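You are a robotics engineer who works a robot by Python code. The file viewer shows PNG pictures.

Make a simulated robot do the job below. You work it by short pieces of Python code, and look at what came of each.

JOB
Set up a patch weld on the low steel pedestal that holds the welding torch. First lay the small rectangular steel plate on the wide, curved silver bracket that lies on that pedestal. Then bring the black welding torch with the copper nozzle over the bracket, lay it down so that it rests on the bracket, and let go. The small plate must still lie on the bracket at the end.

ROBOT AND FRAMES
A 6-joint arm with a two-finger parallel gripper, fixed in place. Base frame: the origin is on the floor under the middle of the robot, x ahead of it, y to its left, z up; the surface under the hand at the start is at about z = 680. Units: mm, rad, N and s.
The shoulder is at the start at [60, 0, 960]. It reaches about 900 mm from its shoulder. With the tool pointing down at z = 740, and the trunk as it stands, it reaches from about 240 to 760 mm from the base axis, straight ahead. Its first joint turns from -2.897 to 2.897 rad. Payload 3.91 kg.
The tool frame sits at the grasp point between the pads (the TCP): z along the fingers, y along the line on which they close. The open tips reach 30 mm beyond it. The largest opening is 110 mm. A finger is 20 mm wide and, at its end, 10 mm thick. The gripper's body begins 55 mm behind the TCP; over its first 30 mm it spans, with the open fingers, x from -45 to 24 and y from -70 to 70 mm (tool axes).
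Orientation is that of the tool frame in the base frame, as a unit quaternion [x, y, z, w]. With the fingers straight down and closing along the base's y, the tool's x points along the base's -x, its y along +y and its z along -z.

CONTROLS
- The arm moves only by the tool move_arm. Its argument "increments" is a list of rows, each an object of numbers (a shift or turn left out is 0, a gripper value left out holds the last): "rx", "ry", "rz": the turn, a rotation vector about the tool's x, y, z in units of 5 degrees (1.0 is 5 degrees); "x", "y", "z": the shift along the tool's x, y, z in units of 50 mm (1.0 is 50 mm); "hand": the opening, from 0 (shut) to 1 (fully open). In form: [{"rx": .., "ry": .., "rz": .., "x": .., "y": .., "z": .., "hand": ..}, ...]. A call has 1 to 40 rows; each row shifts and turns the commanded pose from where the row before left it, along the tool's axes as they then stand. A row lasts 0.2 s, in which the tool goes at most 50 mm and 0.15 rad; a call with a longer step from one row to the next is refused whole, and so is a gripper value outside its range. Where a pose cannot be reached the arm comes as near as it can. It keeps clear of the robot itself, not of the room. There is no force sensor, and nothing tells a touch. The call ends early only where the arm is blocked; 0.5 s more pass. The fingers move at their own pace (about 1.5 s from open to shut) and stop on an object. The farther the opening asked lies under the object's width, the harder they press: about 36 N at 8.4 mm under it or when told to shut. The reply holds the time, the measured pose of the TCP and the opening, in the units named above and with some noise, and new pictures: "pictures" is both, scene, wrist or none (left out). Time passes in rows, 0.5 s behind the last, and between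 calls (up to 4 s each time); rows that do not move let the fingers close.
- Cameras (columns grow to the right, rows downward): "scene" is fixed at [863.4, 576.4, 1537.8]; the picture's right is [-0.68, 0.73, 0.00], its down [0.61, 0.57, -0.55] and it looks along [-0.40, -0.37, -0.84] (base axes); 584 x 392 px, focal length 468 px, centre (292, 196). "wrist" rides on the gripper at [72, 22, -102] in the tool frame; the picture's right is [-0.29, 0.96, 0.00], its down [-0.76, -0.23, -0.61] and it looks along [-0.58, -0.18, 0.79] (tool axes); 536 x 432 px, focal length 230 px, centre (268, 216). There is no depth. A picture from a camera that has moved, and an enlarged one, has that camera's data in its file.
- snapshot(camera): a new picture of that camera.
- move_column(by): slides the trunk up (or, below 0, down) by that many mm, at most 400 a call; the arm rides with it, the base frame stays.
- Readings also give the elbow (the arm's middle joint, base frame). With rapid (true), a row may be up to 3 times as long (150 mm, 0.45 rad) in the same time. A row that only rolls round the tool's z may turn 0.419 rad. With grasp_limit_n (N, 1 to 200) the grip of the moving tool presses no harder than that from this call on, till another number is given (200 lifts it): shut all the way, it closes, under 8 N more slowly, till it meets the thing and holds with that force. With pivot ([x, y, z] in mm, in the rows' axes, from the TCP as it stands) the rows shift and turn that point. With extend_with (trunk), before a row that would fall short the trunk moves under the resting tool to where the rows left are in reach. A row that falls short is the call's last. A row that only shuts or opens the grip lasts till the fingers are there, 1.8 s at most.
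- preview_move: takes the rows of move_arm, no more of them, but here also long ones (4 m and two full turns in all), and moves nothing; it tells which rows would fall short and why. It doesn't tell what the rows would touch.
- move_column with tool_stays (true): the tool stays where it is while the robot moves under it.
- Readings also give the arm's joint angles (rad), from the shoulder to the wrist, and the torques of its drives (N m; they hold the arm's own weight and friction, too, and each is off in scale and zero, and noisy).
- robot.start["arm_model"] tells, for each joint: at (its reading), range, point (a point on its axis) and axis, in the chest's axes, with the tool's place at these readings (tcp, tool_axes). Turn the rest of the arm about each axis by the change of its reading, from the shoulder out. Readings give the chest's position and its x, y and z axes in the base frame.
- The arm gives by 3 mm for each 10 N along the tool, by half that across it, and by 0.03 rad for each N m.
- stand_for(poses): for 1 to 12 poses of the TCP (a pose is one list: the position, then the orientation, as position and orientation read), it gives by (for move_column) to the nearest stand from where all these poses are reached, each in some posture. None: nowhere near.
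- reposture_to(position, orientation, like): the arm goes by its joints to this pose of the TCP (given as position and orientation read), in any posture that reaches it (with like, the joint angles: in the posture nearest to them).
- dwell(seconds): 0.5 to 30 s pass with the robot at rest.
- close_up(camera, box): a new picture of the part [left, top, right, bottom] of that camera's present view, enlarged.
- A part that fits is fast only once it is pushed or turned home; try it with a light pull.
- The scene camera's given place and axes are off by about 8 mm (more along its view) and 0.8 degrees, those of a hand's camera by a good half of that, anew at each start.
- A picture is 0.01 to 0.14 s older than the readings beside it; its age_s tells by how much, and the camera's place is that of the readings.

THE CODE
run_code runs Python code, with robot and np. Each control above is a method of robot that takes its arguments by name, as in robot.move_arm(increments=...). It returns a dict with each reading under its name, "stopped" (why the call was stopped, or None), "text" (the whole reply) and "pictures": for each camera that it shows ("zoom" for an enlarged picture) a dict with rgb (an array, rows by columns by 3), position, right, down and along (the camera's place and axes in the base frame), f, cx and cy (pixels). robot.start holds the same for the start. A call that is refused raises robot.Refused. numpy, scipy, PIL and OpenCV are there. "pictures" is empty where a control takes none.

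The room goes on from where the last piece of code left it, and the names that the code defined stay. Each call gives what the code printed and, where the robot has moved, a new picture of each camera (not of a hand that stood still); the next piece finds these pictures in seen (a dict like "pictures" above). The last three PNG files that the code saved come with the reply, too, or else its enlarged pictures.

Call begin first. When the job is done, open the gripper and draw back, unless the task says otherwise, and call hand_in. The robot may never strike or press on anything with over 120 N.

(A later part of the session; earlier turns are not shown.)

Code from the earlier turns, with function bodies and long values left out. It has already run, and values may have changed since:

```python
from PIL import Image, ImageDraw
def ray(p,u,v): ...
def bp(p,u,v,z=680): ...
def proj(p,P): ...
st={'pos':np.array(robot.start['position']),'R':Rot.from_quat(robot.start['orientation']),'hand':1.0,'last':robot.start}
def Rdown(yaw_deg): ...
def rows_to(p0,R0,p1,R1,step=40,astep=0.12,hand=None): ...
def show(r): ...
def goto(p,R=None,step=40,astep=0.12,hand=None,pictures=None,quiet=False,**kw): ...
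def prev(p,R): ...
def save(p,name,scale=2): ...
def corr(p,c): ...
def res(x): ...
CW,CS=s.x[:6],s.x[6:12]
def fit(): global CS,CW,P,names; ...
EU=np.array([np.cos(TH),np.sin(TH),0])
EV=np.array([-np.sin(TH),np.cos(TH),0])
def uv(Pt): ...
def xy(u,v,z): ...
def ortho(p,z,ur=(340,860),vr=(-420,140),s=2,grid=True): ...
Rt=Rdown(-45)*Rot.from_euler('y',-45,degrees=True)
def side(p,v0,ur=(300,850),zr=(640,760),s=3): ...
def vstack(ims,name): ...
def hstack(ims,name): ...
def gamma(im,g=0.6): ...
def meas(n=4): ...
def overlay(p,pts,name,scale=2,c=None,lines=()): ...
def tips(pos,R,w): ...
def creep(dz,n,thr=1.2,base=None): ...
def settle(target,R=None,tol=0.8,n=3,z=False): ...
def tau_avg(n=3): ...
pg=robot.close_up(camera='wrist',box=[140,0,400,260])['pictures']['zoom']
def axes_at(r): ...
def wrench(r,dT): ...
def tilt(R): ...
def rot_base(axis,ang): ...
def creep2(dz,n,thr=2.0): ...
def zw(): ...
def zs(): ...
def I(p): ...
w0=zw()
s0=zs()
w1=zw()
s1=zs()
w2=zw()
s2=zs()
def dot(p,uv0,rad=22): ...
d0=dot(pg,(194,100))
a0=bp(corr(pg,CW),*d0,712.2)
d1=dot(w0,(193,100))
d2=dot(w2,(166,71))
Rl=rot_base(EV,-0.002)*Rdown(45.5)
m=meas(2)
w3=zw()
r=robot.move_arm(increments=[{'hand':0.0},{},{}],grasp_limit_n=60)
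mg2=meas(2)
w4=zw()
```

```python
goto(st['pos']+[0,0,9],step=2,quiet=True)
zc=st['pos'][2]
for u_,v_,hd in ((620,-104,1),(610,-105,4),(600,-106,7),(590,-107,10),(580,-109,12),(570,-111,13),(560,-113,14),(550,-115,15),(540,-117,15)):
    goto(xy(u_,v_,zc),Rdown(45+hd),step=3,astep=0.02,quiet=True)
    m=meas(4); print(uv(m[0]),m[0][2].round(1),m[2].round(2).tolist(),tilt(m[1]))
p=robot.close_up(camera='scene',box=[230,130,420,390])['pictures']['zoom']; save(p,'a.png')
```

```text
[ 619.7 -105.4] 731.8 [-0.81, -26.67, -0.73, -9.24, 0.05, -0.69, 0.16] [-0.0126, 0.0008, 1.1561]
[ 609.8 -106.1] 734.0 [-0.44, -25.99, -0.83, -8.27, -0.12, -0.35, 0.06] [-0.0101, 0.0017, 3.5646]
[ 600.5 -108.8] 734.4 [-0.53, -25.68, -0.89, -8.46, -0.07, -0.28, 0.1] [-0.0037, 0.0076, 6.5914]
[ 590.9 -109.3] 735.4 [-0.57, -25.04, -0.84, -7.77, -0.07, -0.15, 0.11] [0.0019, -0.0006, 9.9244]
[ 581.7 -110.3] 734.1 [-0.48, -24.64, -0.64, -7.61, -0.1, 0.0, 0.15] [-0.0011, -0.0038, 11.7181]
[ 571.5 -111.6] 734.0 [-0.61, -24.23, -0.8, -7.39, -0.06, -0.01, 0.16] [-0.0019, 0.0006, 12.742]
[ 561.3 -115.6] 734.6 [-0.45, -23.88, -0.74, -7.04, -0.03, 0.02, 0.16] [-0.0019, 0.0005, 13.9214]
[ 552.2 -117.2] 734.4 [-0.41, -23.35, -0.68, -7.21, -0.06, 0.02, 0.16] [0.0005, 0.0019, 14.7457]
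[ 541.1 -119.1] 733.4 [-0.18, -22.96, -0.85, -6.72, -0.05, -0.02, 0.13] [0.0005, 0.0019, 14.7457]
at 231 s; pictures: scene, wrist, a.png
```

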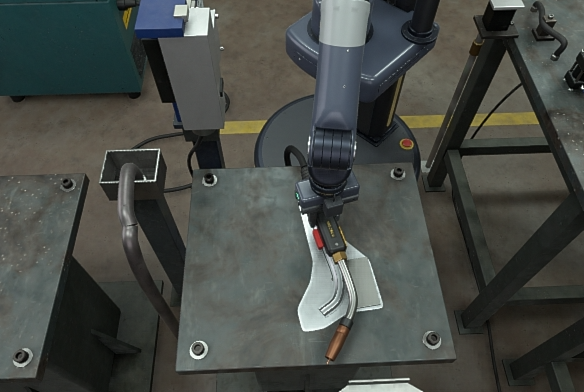

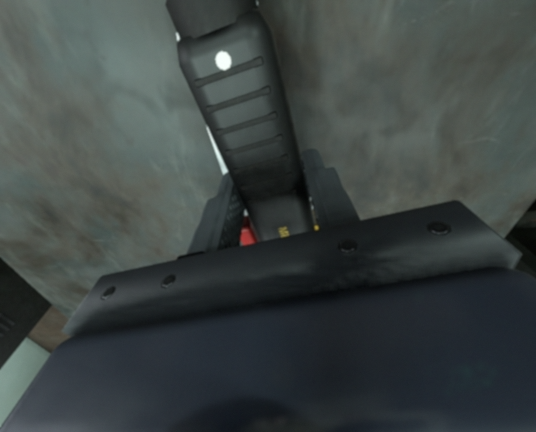

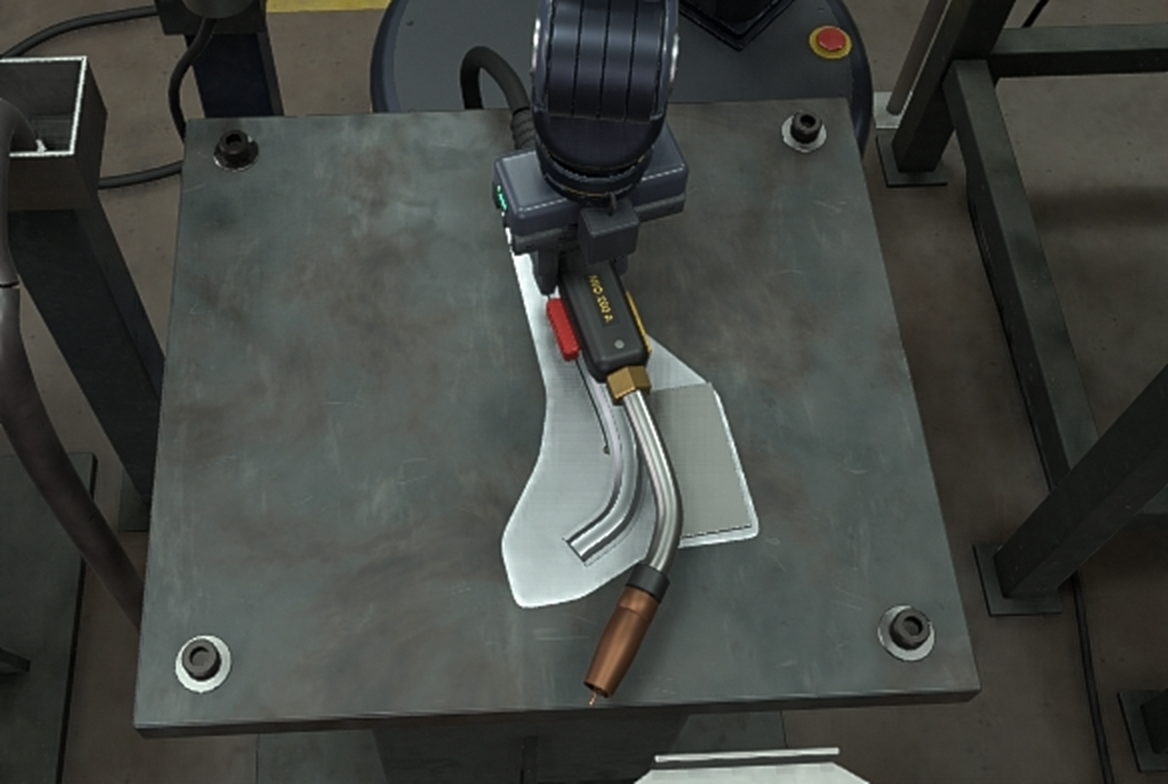

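```python
hd=12.9
Rp=rot_base(EV,-0.003)*Rdown(45+hd)
goto(xy(600,-101,zc),Rp,step=5,quiet=True)
goto(xy(595,-102.5,zc-3),Rp,step=2,quiet=True)
m=settle(xy(595,-103.3,730)); print(m[2].round(2).tolist(),tilt(m[1]))
creep2(1,10,thr=2.6)
hstack([gamma(I(zw()),.75),I(zs())],'a.png')
```

```text
at [ 595.1 -102.2] 732.6 cmd [ 593.9 -100.7] 729.5
[-0.49, -24.96, -0.79, -8.07, 0.03, -0.28, 0.14] [-0.0033, 0.003, 12.4858]
cmd 728.5 [ 595.1 -102.2] z 732.6 off 4.1 [-0.7, -25.5, -1.06, -8.02, -0.02, -0.25, 0.12] [-0.0033, 0.003, 12.4858]
cmd 727.5 [ 595.  -102.5] z 729.2 off 1.7 [-0.48, -25.24, -0.76, -7.97, 0.02, -0.3, 0.12] [-0.0052, 0.0036, 12.4855]
cmd 726.5 [ 595.3 -102. ] z 728.8 off 2.3 [-0.52, -25.4, -0.8, -8.17, 0.05, -0.4, 0.16] [-0.0014, 0.0025, 12.742]
cmd 725.5 [ 596.1 -103.7] z 727.0 off 1.5 [-0.66, -24.96, -1.2, -7.81, 0.06, -0.37, 0.17] [-0.0052, 0.0036, 12.4855]
cmd 724.5 [ 595.7 -103.6] z 727.2 off 2.7 [-0.7, -25.24, -0.87, -8.16, 0.03, -0.36, 0.16] [-0.0052, 0.0036, 12.4855]
cmd 723.5 [ 595.  -102.5] z 726.1 off 2.6 [-0.36, -25.17, -0.82, -7.76, 0.01, -0.32, 0.1] [-0.0052, 0.0036, 12.4855]
cmd 722.5 [ 595.5 -102.5] z 725.6 off 3.1 [-0.68, -24.49, -0.91, -7.46, 0.06, -0.32, 0.16] [-0.0014, 0.0025, 12.486]
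cmd 721.5 [ 595.9 -102.8] z 725.2 off 3.7 [-0.72, -22.58, -0.63, -6.49, 0.04, -0.02, 0.08] [0.0069, 0.0022, 12.4862]
cmd 720.5 [ 595.9 -102.7] z 725.0 off 4.5 [-0.76, -21.73, -0.66, -6.1, 0.02, 0.08, 0.12] [0.0069, 0.0022, 12.4862]
at 253 s; pictures: scene, wrist, a.png
```

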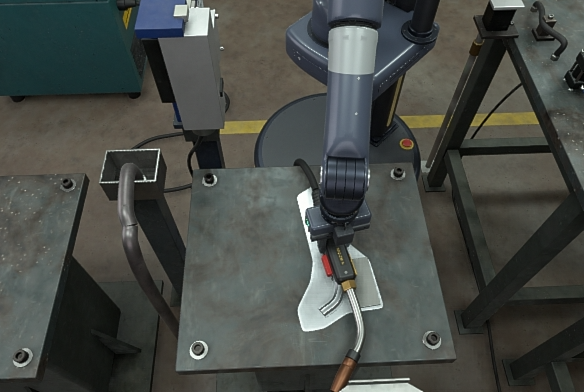

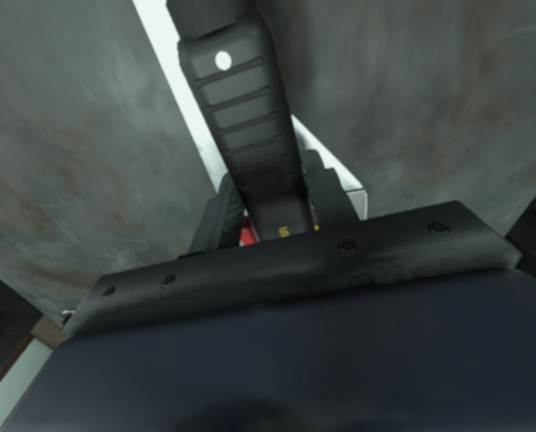

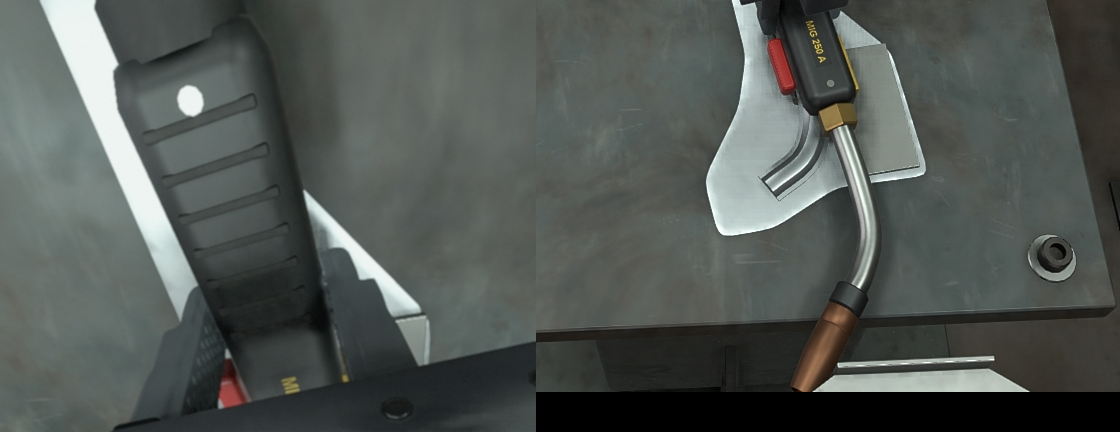

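```python
def zs(): return robot.close_up(camera='scene',box=[280,225,410,392])['pictures']['zoom']
def where(w,s_,pw,ps):
    a=uv(bp(corr(w,CW),*dot(w,pw,35),722.5)); d=dot(s_,ps,9); b=uv(bp(corr(s_,CS),*d,721)); print('rear dot',a,'front dot',b,np.round(d,2))
w0=zw();s0=zs()
ps=proj(corr(s0,CS),xy(666,-87,721)); print(ps)
where(w0,s0,(190,100),ps)
r=robot.move_arm(increments=[{'hand':46/110},{},{}]); show(r)
w1=zw();s1=zs(); where(w1,s1,(190,100),ps)
robot.dwell(seconds=4)
m=meas(2); print(uv(m[0]),m[0][2],m[3],m[2].round(2).tolist(),tilt(m[1]))
w2=zw();s2=zs(); where(w2,s2,(190,100),ps)
hstack([gamma(I(p),.75) for p in (w0,w1,w2)],'a.png'); hstack([I(p) for p in (s0,s1,s2)],'b.png')
```

```text
[295.1 112.3]
rear dot [ 529.2 -118.4] front dot [665.  -87.6] [294.3 111.1]
t 254.0 pos [492.6, 349.7, 723.0] w 45.8 stopped None z [-0.002, -0.001, -1.0] y [-0.846, 0.534, 0.001]
   q [-0.677, 1.08, 0.0, 1.147, 0.003, 0.913, -0.332] tau [-0.05, -21.32, -1.17, -6.05, 0.01, 0.12, 0.17]
rear dot [ 527.9 -113.4] front dot [664.4 -86.1] [296.  110.4]
[ 595.6 -101. ] 723.0 45.8 [-0.25, -21.82, -0.66, -5.8, -0.01, 0.11, 0.18] [-0.0019, 0.0006, 12.742]
rear dot [ 528.  -113.4] front dot [664.4 -86.1] [296.  110.4]
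at 259 s; pictures: scene, wrist, a.png, b.png
```

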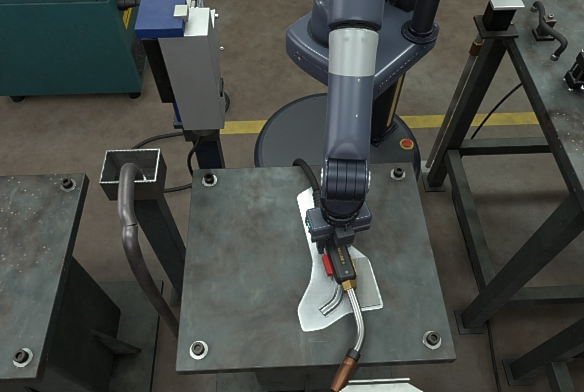

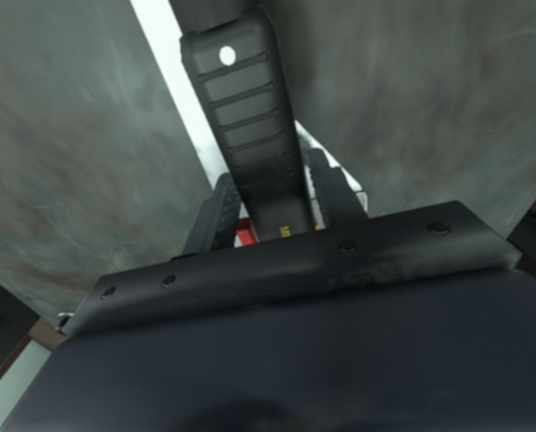

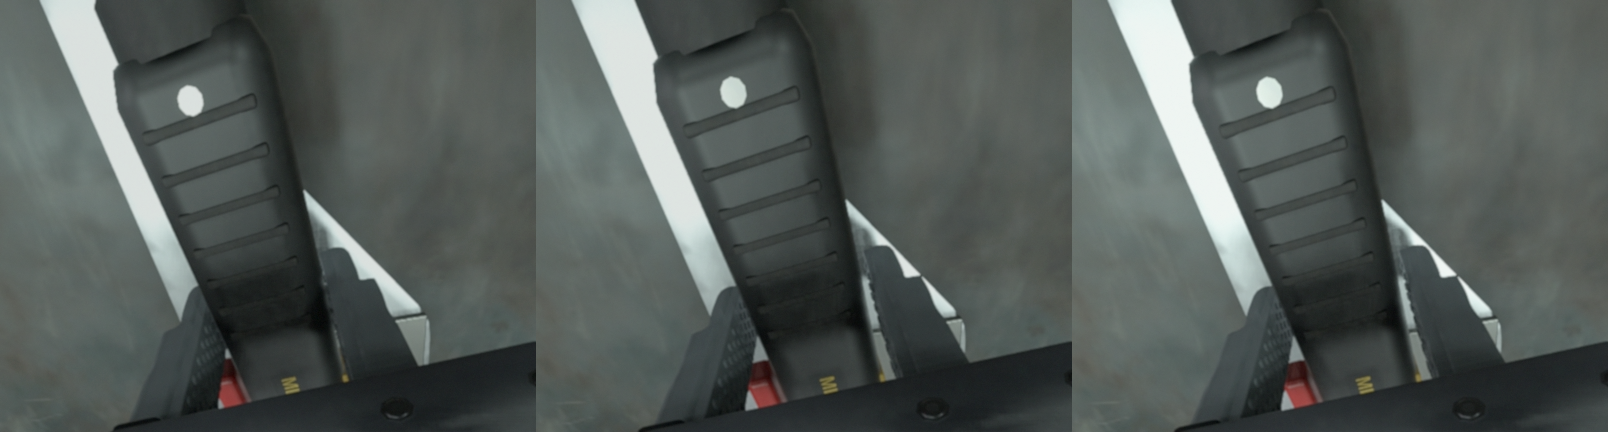

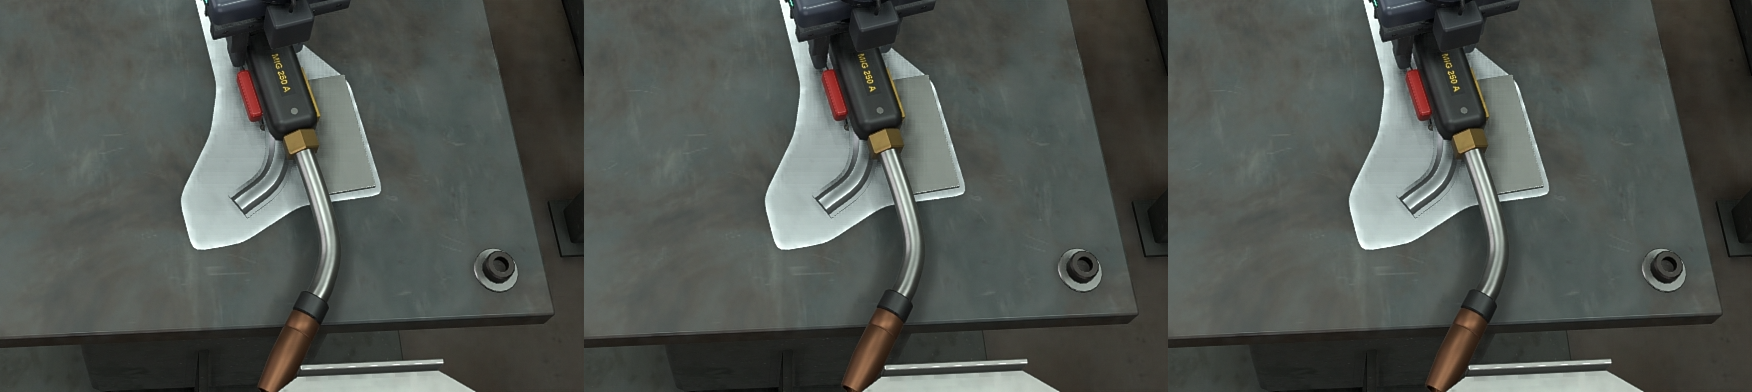

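```python
ws=[];ss=[]
for w_ in (52,60,75):
    r=robot.move_arm(increments=[{'hand':w_/110},{},{}]); robot.dwell(seconds=1.5)
    w=zw();s_=zs(); print(w_,r['position'],r['joint torques']); where(w,s_,(197,92),ps); ws.append(w);ss.append(s_)
    d=dot(w,(197,92),35); print(np.round(d,1))
    if abs(d[0]-197)>14 or abs(d[1]-92)>14: break
hstack([gamma(I(p),.75) for p in ws],'a.png'); hstack([I(p) for p in ss],'b.png')
```

```text
52 [493.1, 349.8, 723.3] [-0.43, -21.45, -1.05, -6.34, -0.05, 0.07, 0.15]
rear dot [ 527.5 -113.9] front dot [664.4 -86.1] [296.  110.4]
[198.4  89.6]
60 [493.4, 349.8, 723.7] [-0.55, -21.46, -0.81, -5.66, -0.04, 0.09, 0.2]
rear dot [ 527.9 -114.3] front dot [664.4 -86.1] [296.  110.4]
[197.8  90.6]
75 [493.3, 349.8, 723.7] [-0.49, -21.48, -0.73, -5.65, -0.05, 0.07, 0.18]
rear dot [ 527.9 -114.3] front dot [664.4 -86.1] [296.  110.4]
[197.3  90.7]
at 267 s; pictures: scene, wrist, a.png, b.png
```

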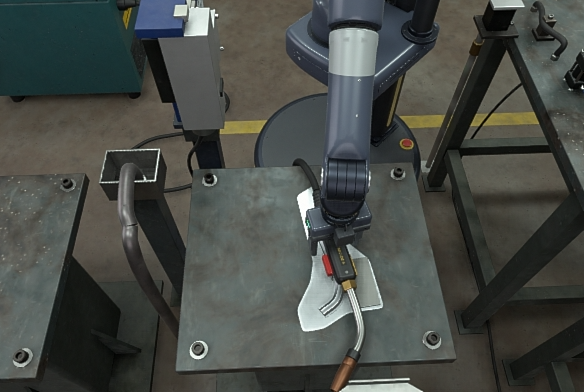

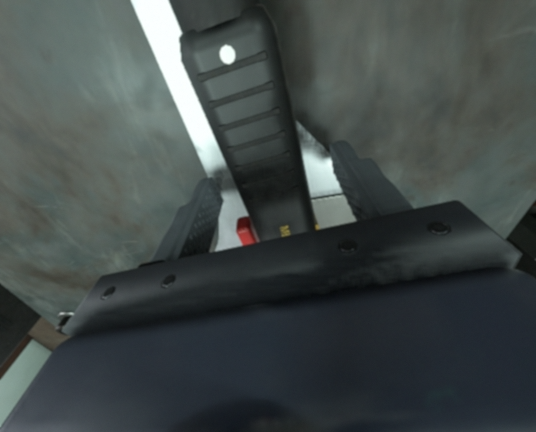

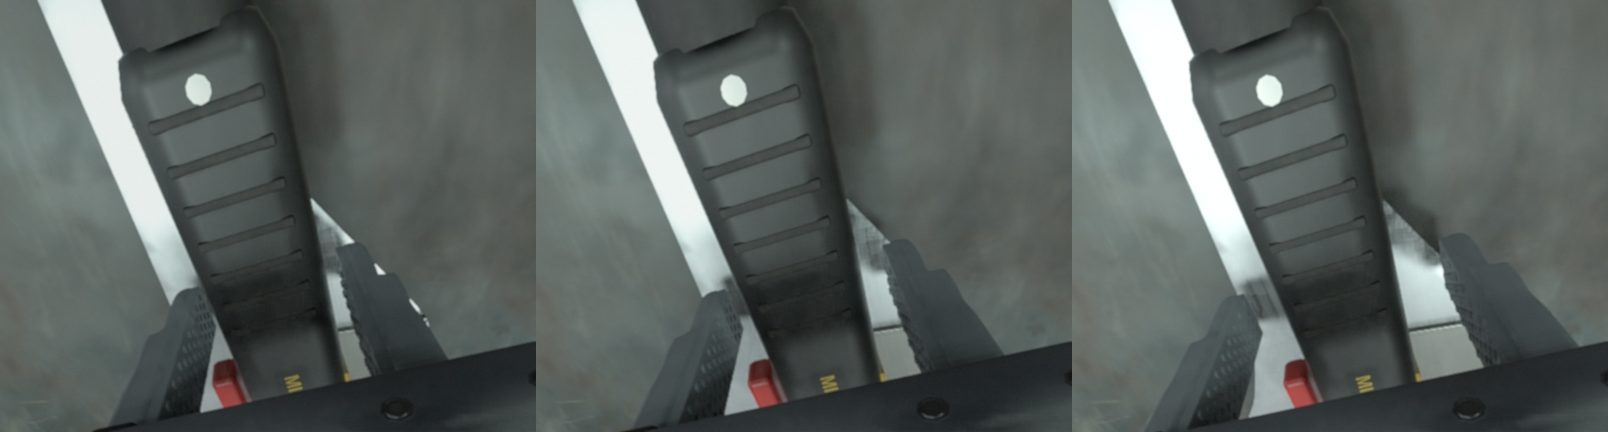

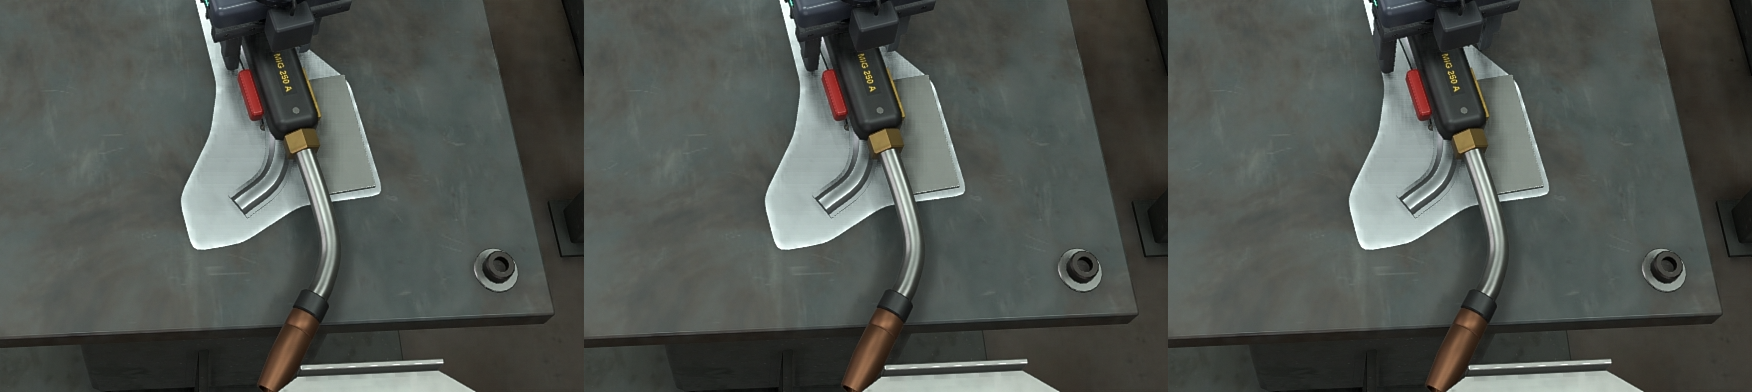

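```python
goto(st['pos']+[0,0,45],step=6,quiet=True)
goto(st['pos']+[0,0,55],step=15,hand=1.0,quiet=True)
goto(xy(560,60,850),Rdown(-45),step=20)
def zs2(): return robot.close_up(camera='scene',box=[250,145,420,392])['pictures']['zoom']
def dots(s_):
    out=[]
    for q in ((528,-114),(664.4,-86.1)):
        d=dot(s_,proj(corr(s_,CS),xy(*q,722)),6); out.append(uv(bp(corr(s_,CS),*d,722)).round(2).tolist())
    return out
sa=zs2(); print(dots(sa)); robot.dwell(seconds=30); sb=zs2(); print(dots(sb))
ortho(corr(sb,CS),681,ur=(340,900),vr=(-260,60),s=2).save('a.png'); save(sb,'b.png')
```

```text
t 273.0 pos [355.0, 437.5, 852.1] w 109.8 stopped None z [0.004, -0.002, -1.0] y [0.714, 0.7, 0.002]
   q [-0.979, 0.796, 0.0, 1.241, -0.003, 1.103, 1.773] tau [-0.39, -19.14, -0.53, -6.18, -0.06, -0.06, 0.1]
[[527.58, -114.85], [665.11, -86.37]]
[[527.58, -114.85], [665.11, -86.37]]
at 303 s; pictures: scene, wrist, a.png, b.png
```

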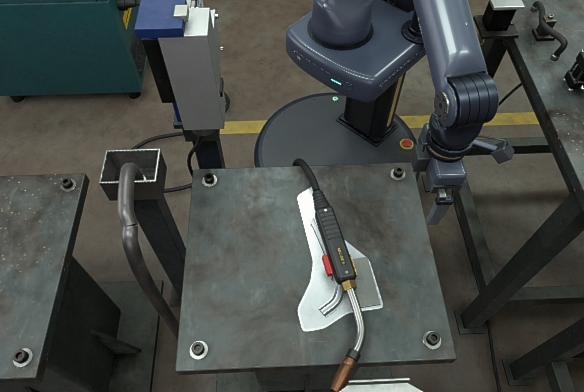

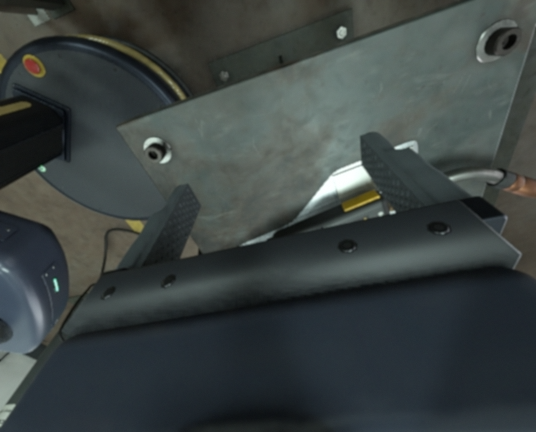

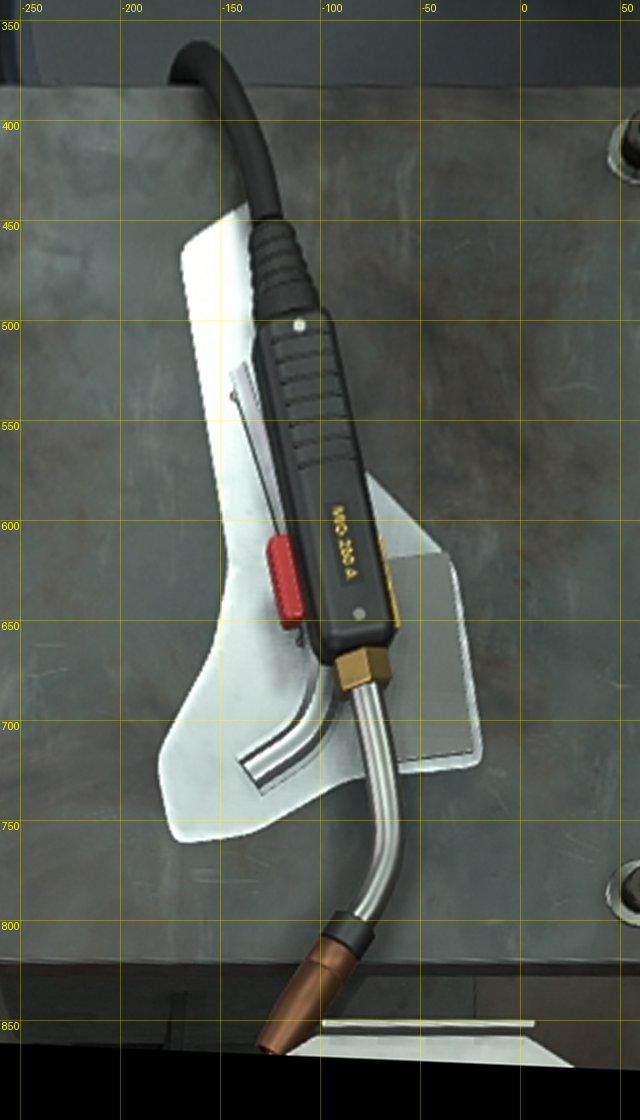

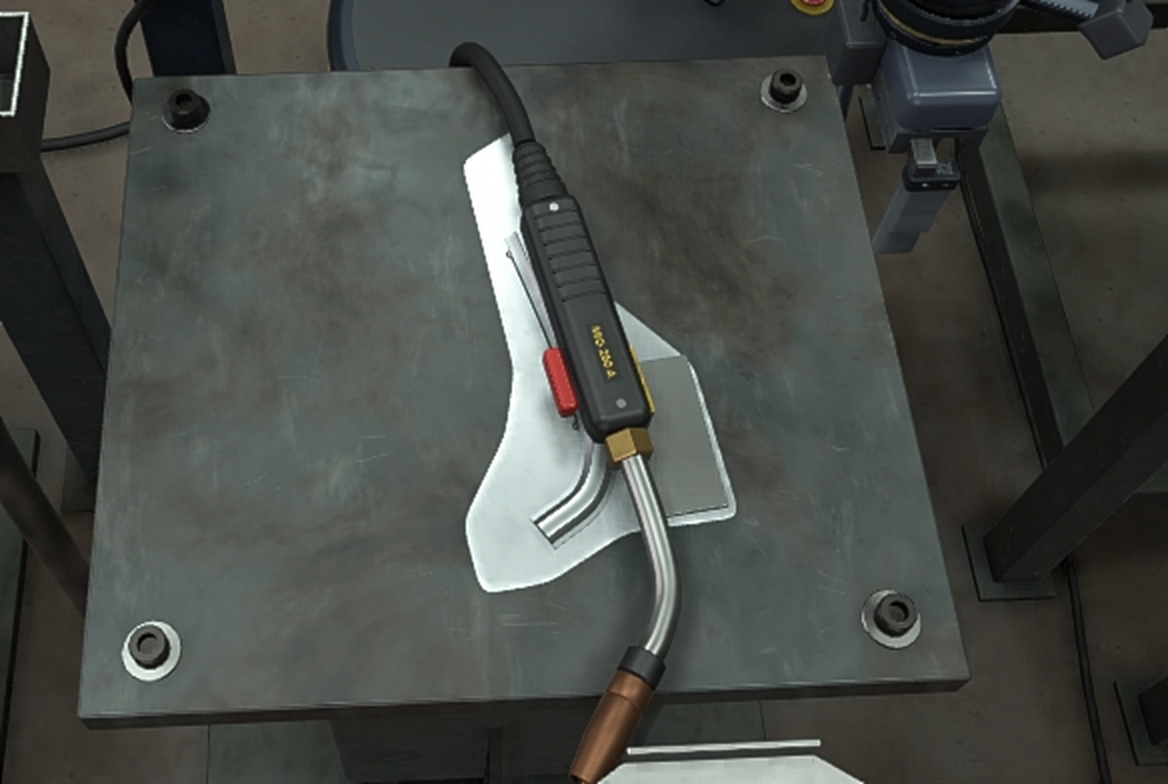

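```python
goto(xy(600,10,820),Rt,step=20,quiet=True)
goto(xy(600,10,765),Rt,step=12)
v1=robot.close_up(camera='wrist',box=[150,40,400,240])['pictures']['zoom']
goto(xy(730,10,765),Rt,step=20)
v2=robot.close_up(camera='wrist',box=[150,40,400,240])['pictures']['zoom']
vstack([gamma(side(corr(v_,CW),-85,ur=(470,880),zr=(650,750),s=4),.6) for v_ in (v1,v2)],'a.png')
goto(xy(600,10,850),Rt,step=20,quiet=True)
goto(xy(520,30,900),Rdown(-20),step=20)
sc=zs2(); print(dots(sc))
```

```text
t 306.4 pos [419.9, 432.7, 766.9] w 109.8 stopped None z [0.501, -0.504, -0.704] y [0.709, 0.705, -0.001]
   q [-1.122, 1.192, 0.0, 0.96, -0.749, 1.379, 2.21] tau [-0.4, -23.63, -0.44, -5.9, -0.72, 0.36, 0.2]
t 308.2 pos [498.5, 509.5, 767.0] w 109.8 stopped None z [0.498, -0.503, -0.706] y [0.71, 0.704, -0.001]
   q [-1.068, 1.627, 0.0, 0.024, -0.756, 1.714, 1.831] tau [-0.81, -26.83, -0.55, -7.16, -0.9, 0.21, 0.18]
t 312.3 pos [335.9, 375.2, 902.0] w 109.8 stopped None z [-0.001, 0.006, -1.0] y [0.339, 0.941, 0.006]
   q [-0.934, 0.579, 0.0, 1.44, 0.003, 1.115, 1.278] tau [-0.6, -15.18, -1.05, -7.2, 0.04, 0.12, 0.2]
[[527.58, -114.85], [665.23, -86.21]]
at 312 s; pictures: scene, wrist, a.png
```

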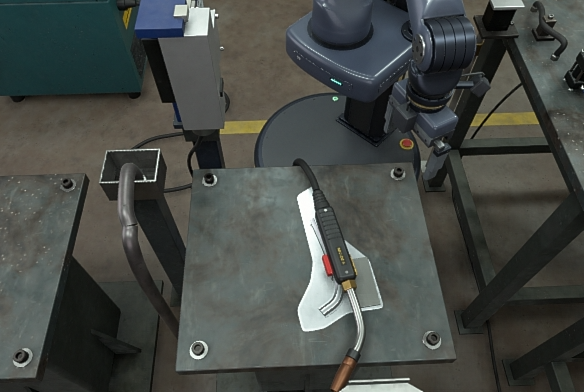

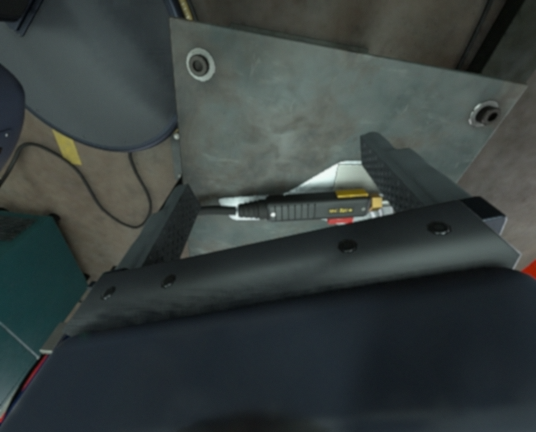

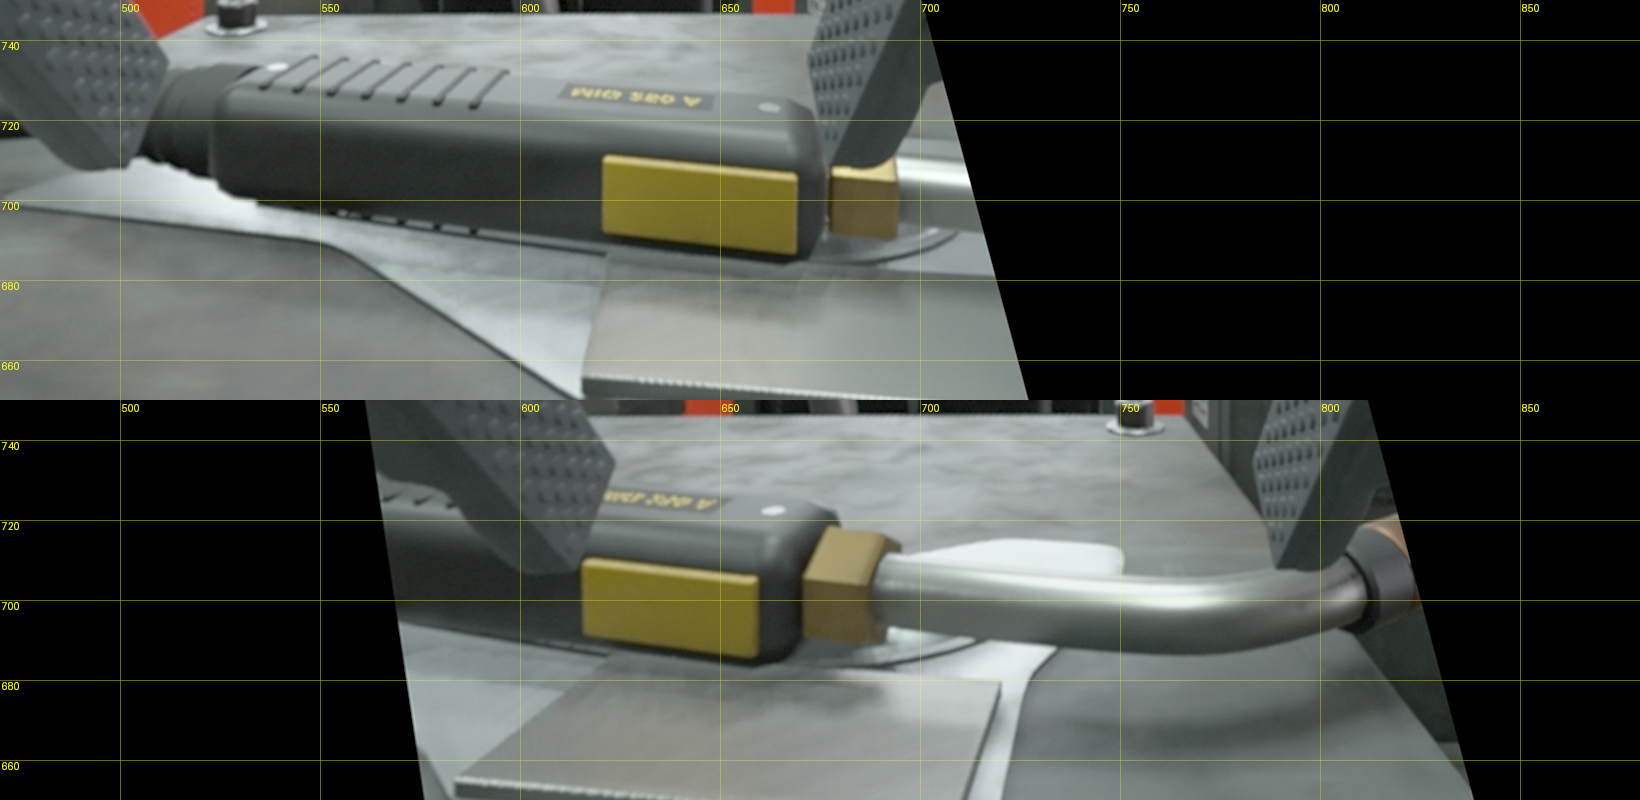

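Request:
hand_in()

```text
Handed in.
```

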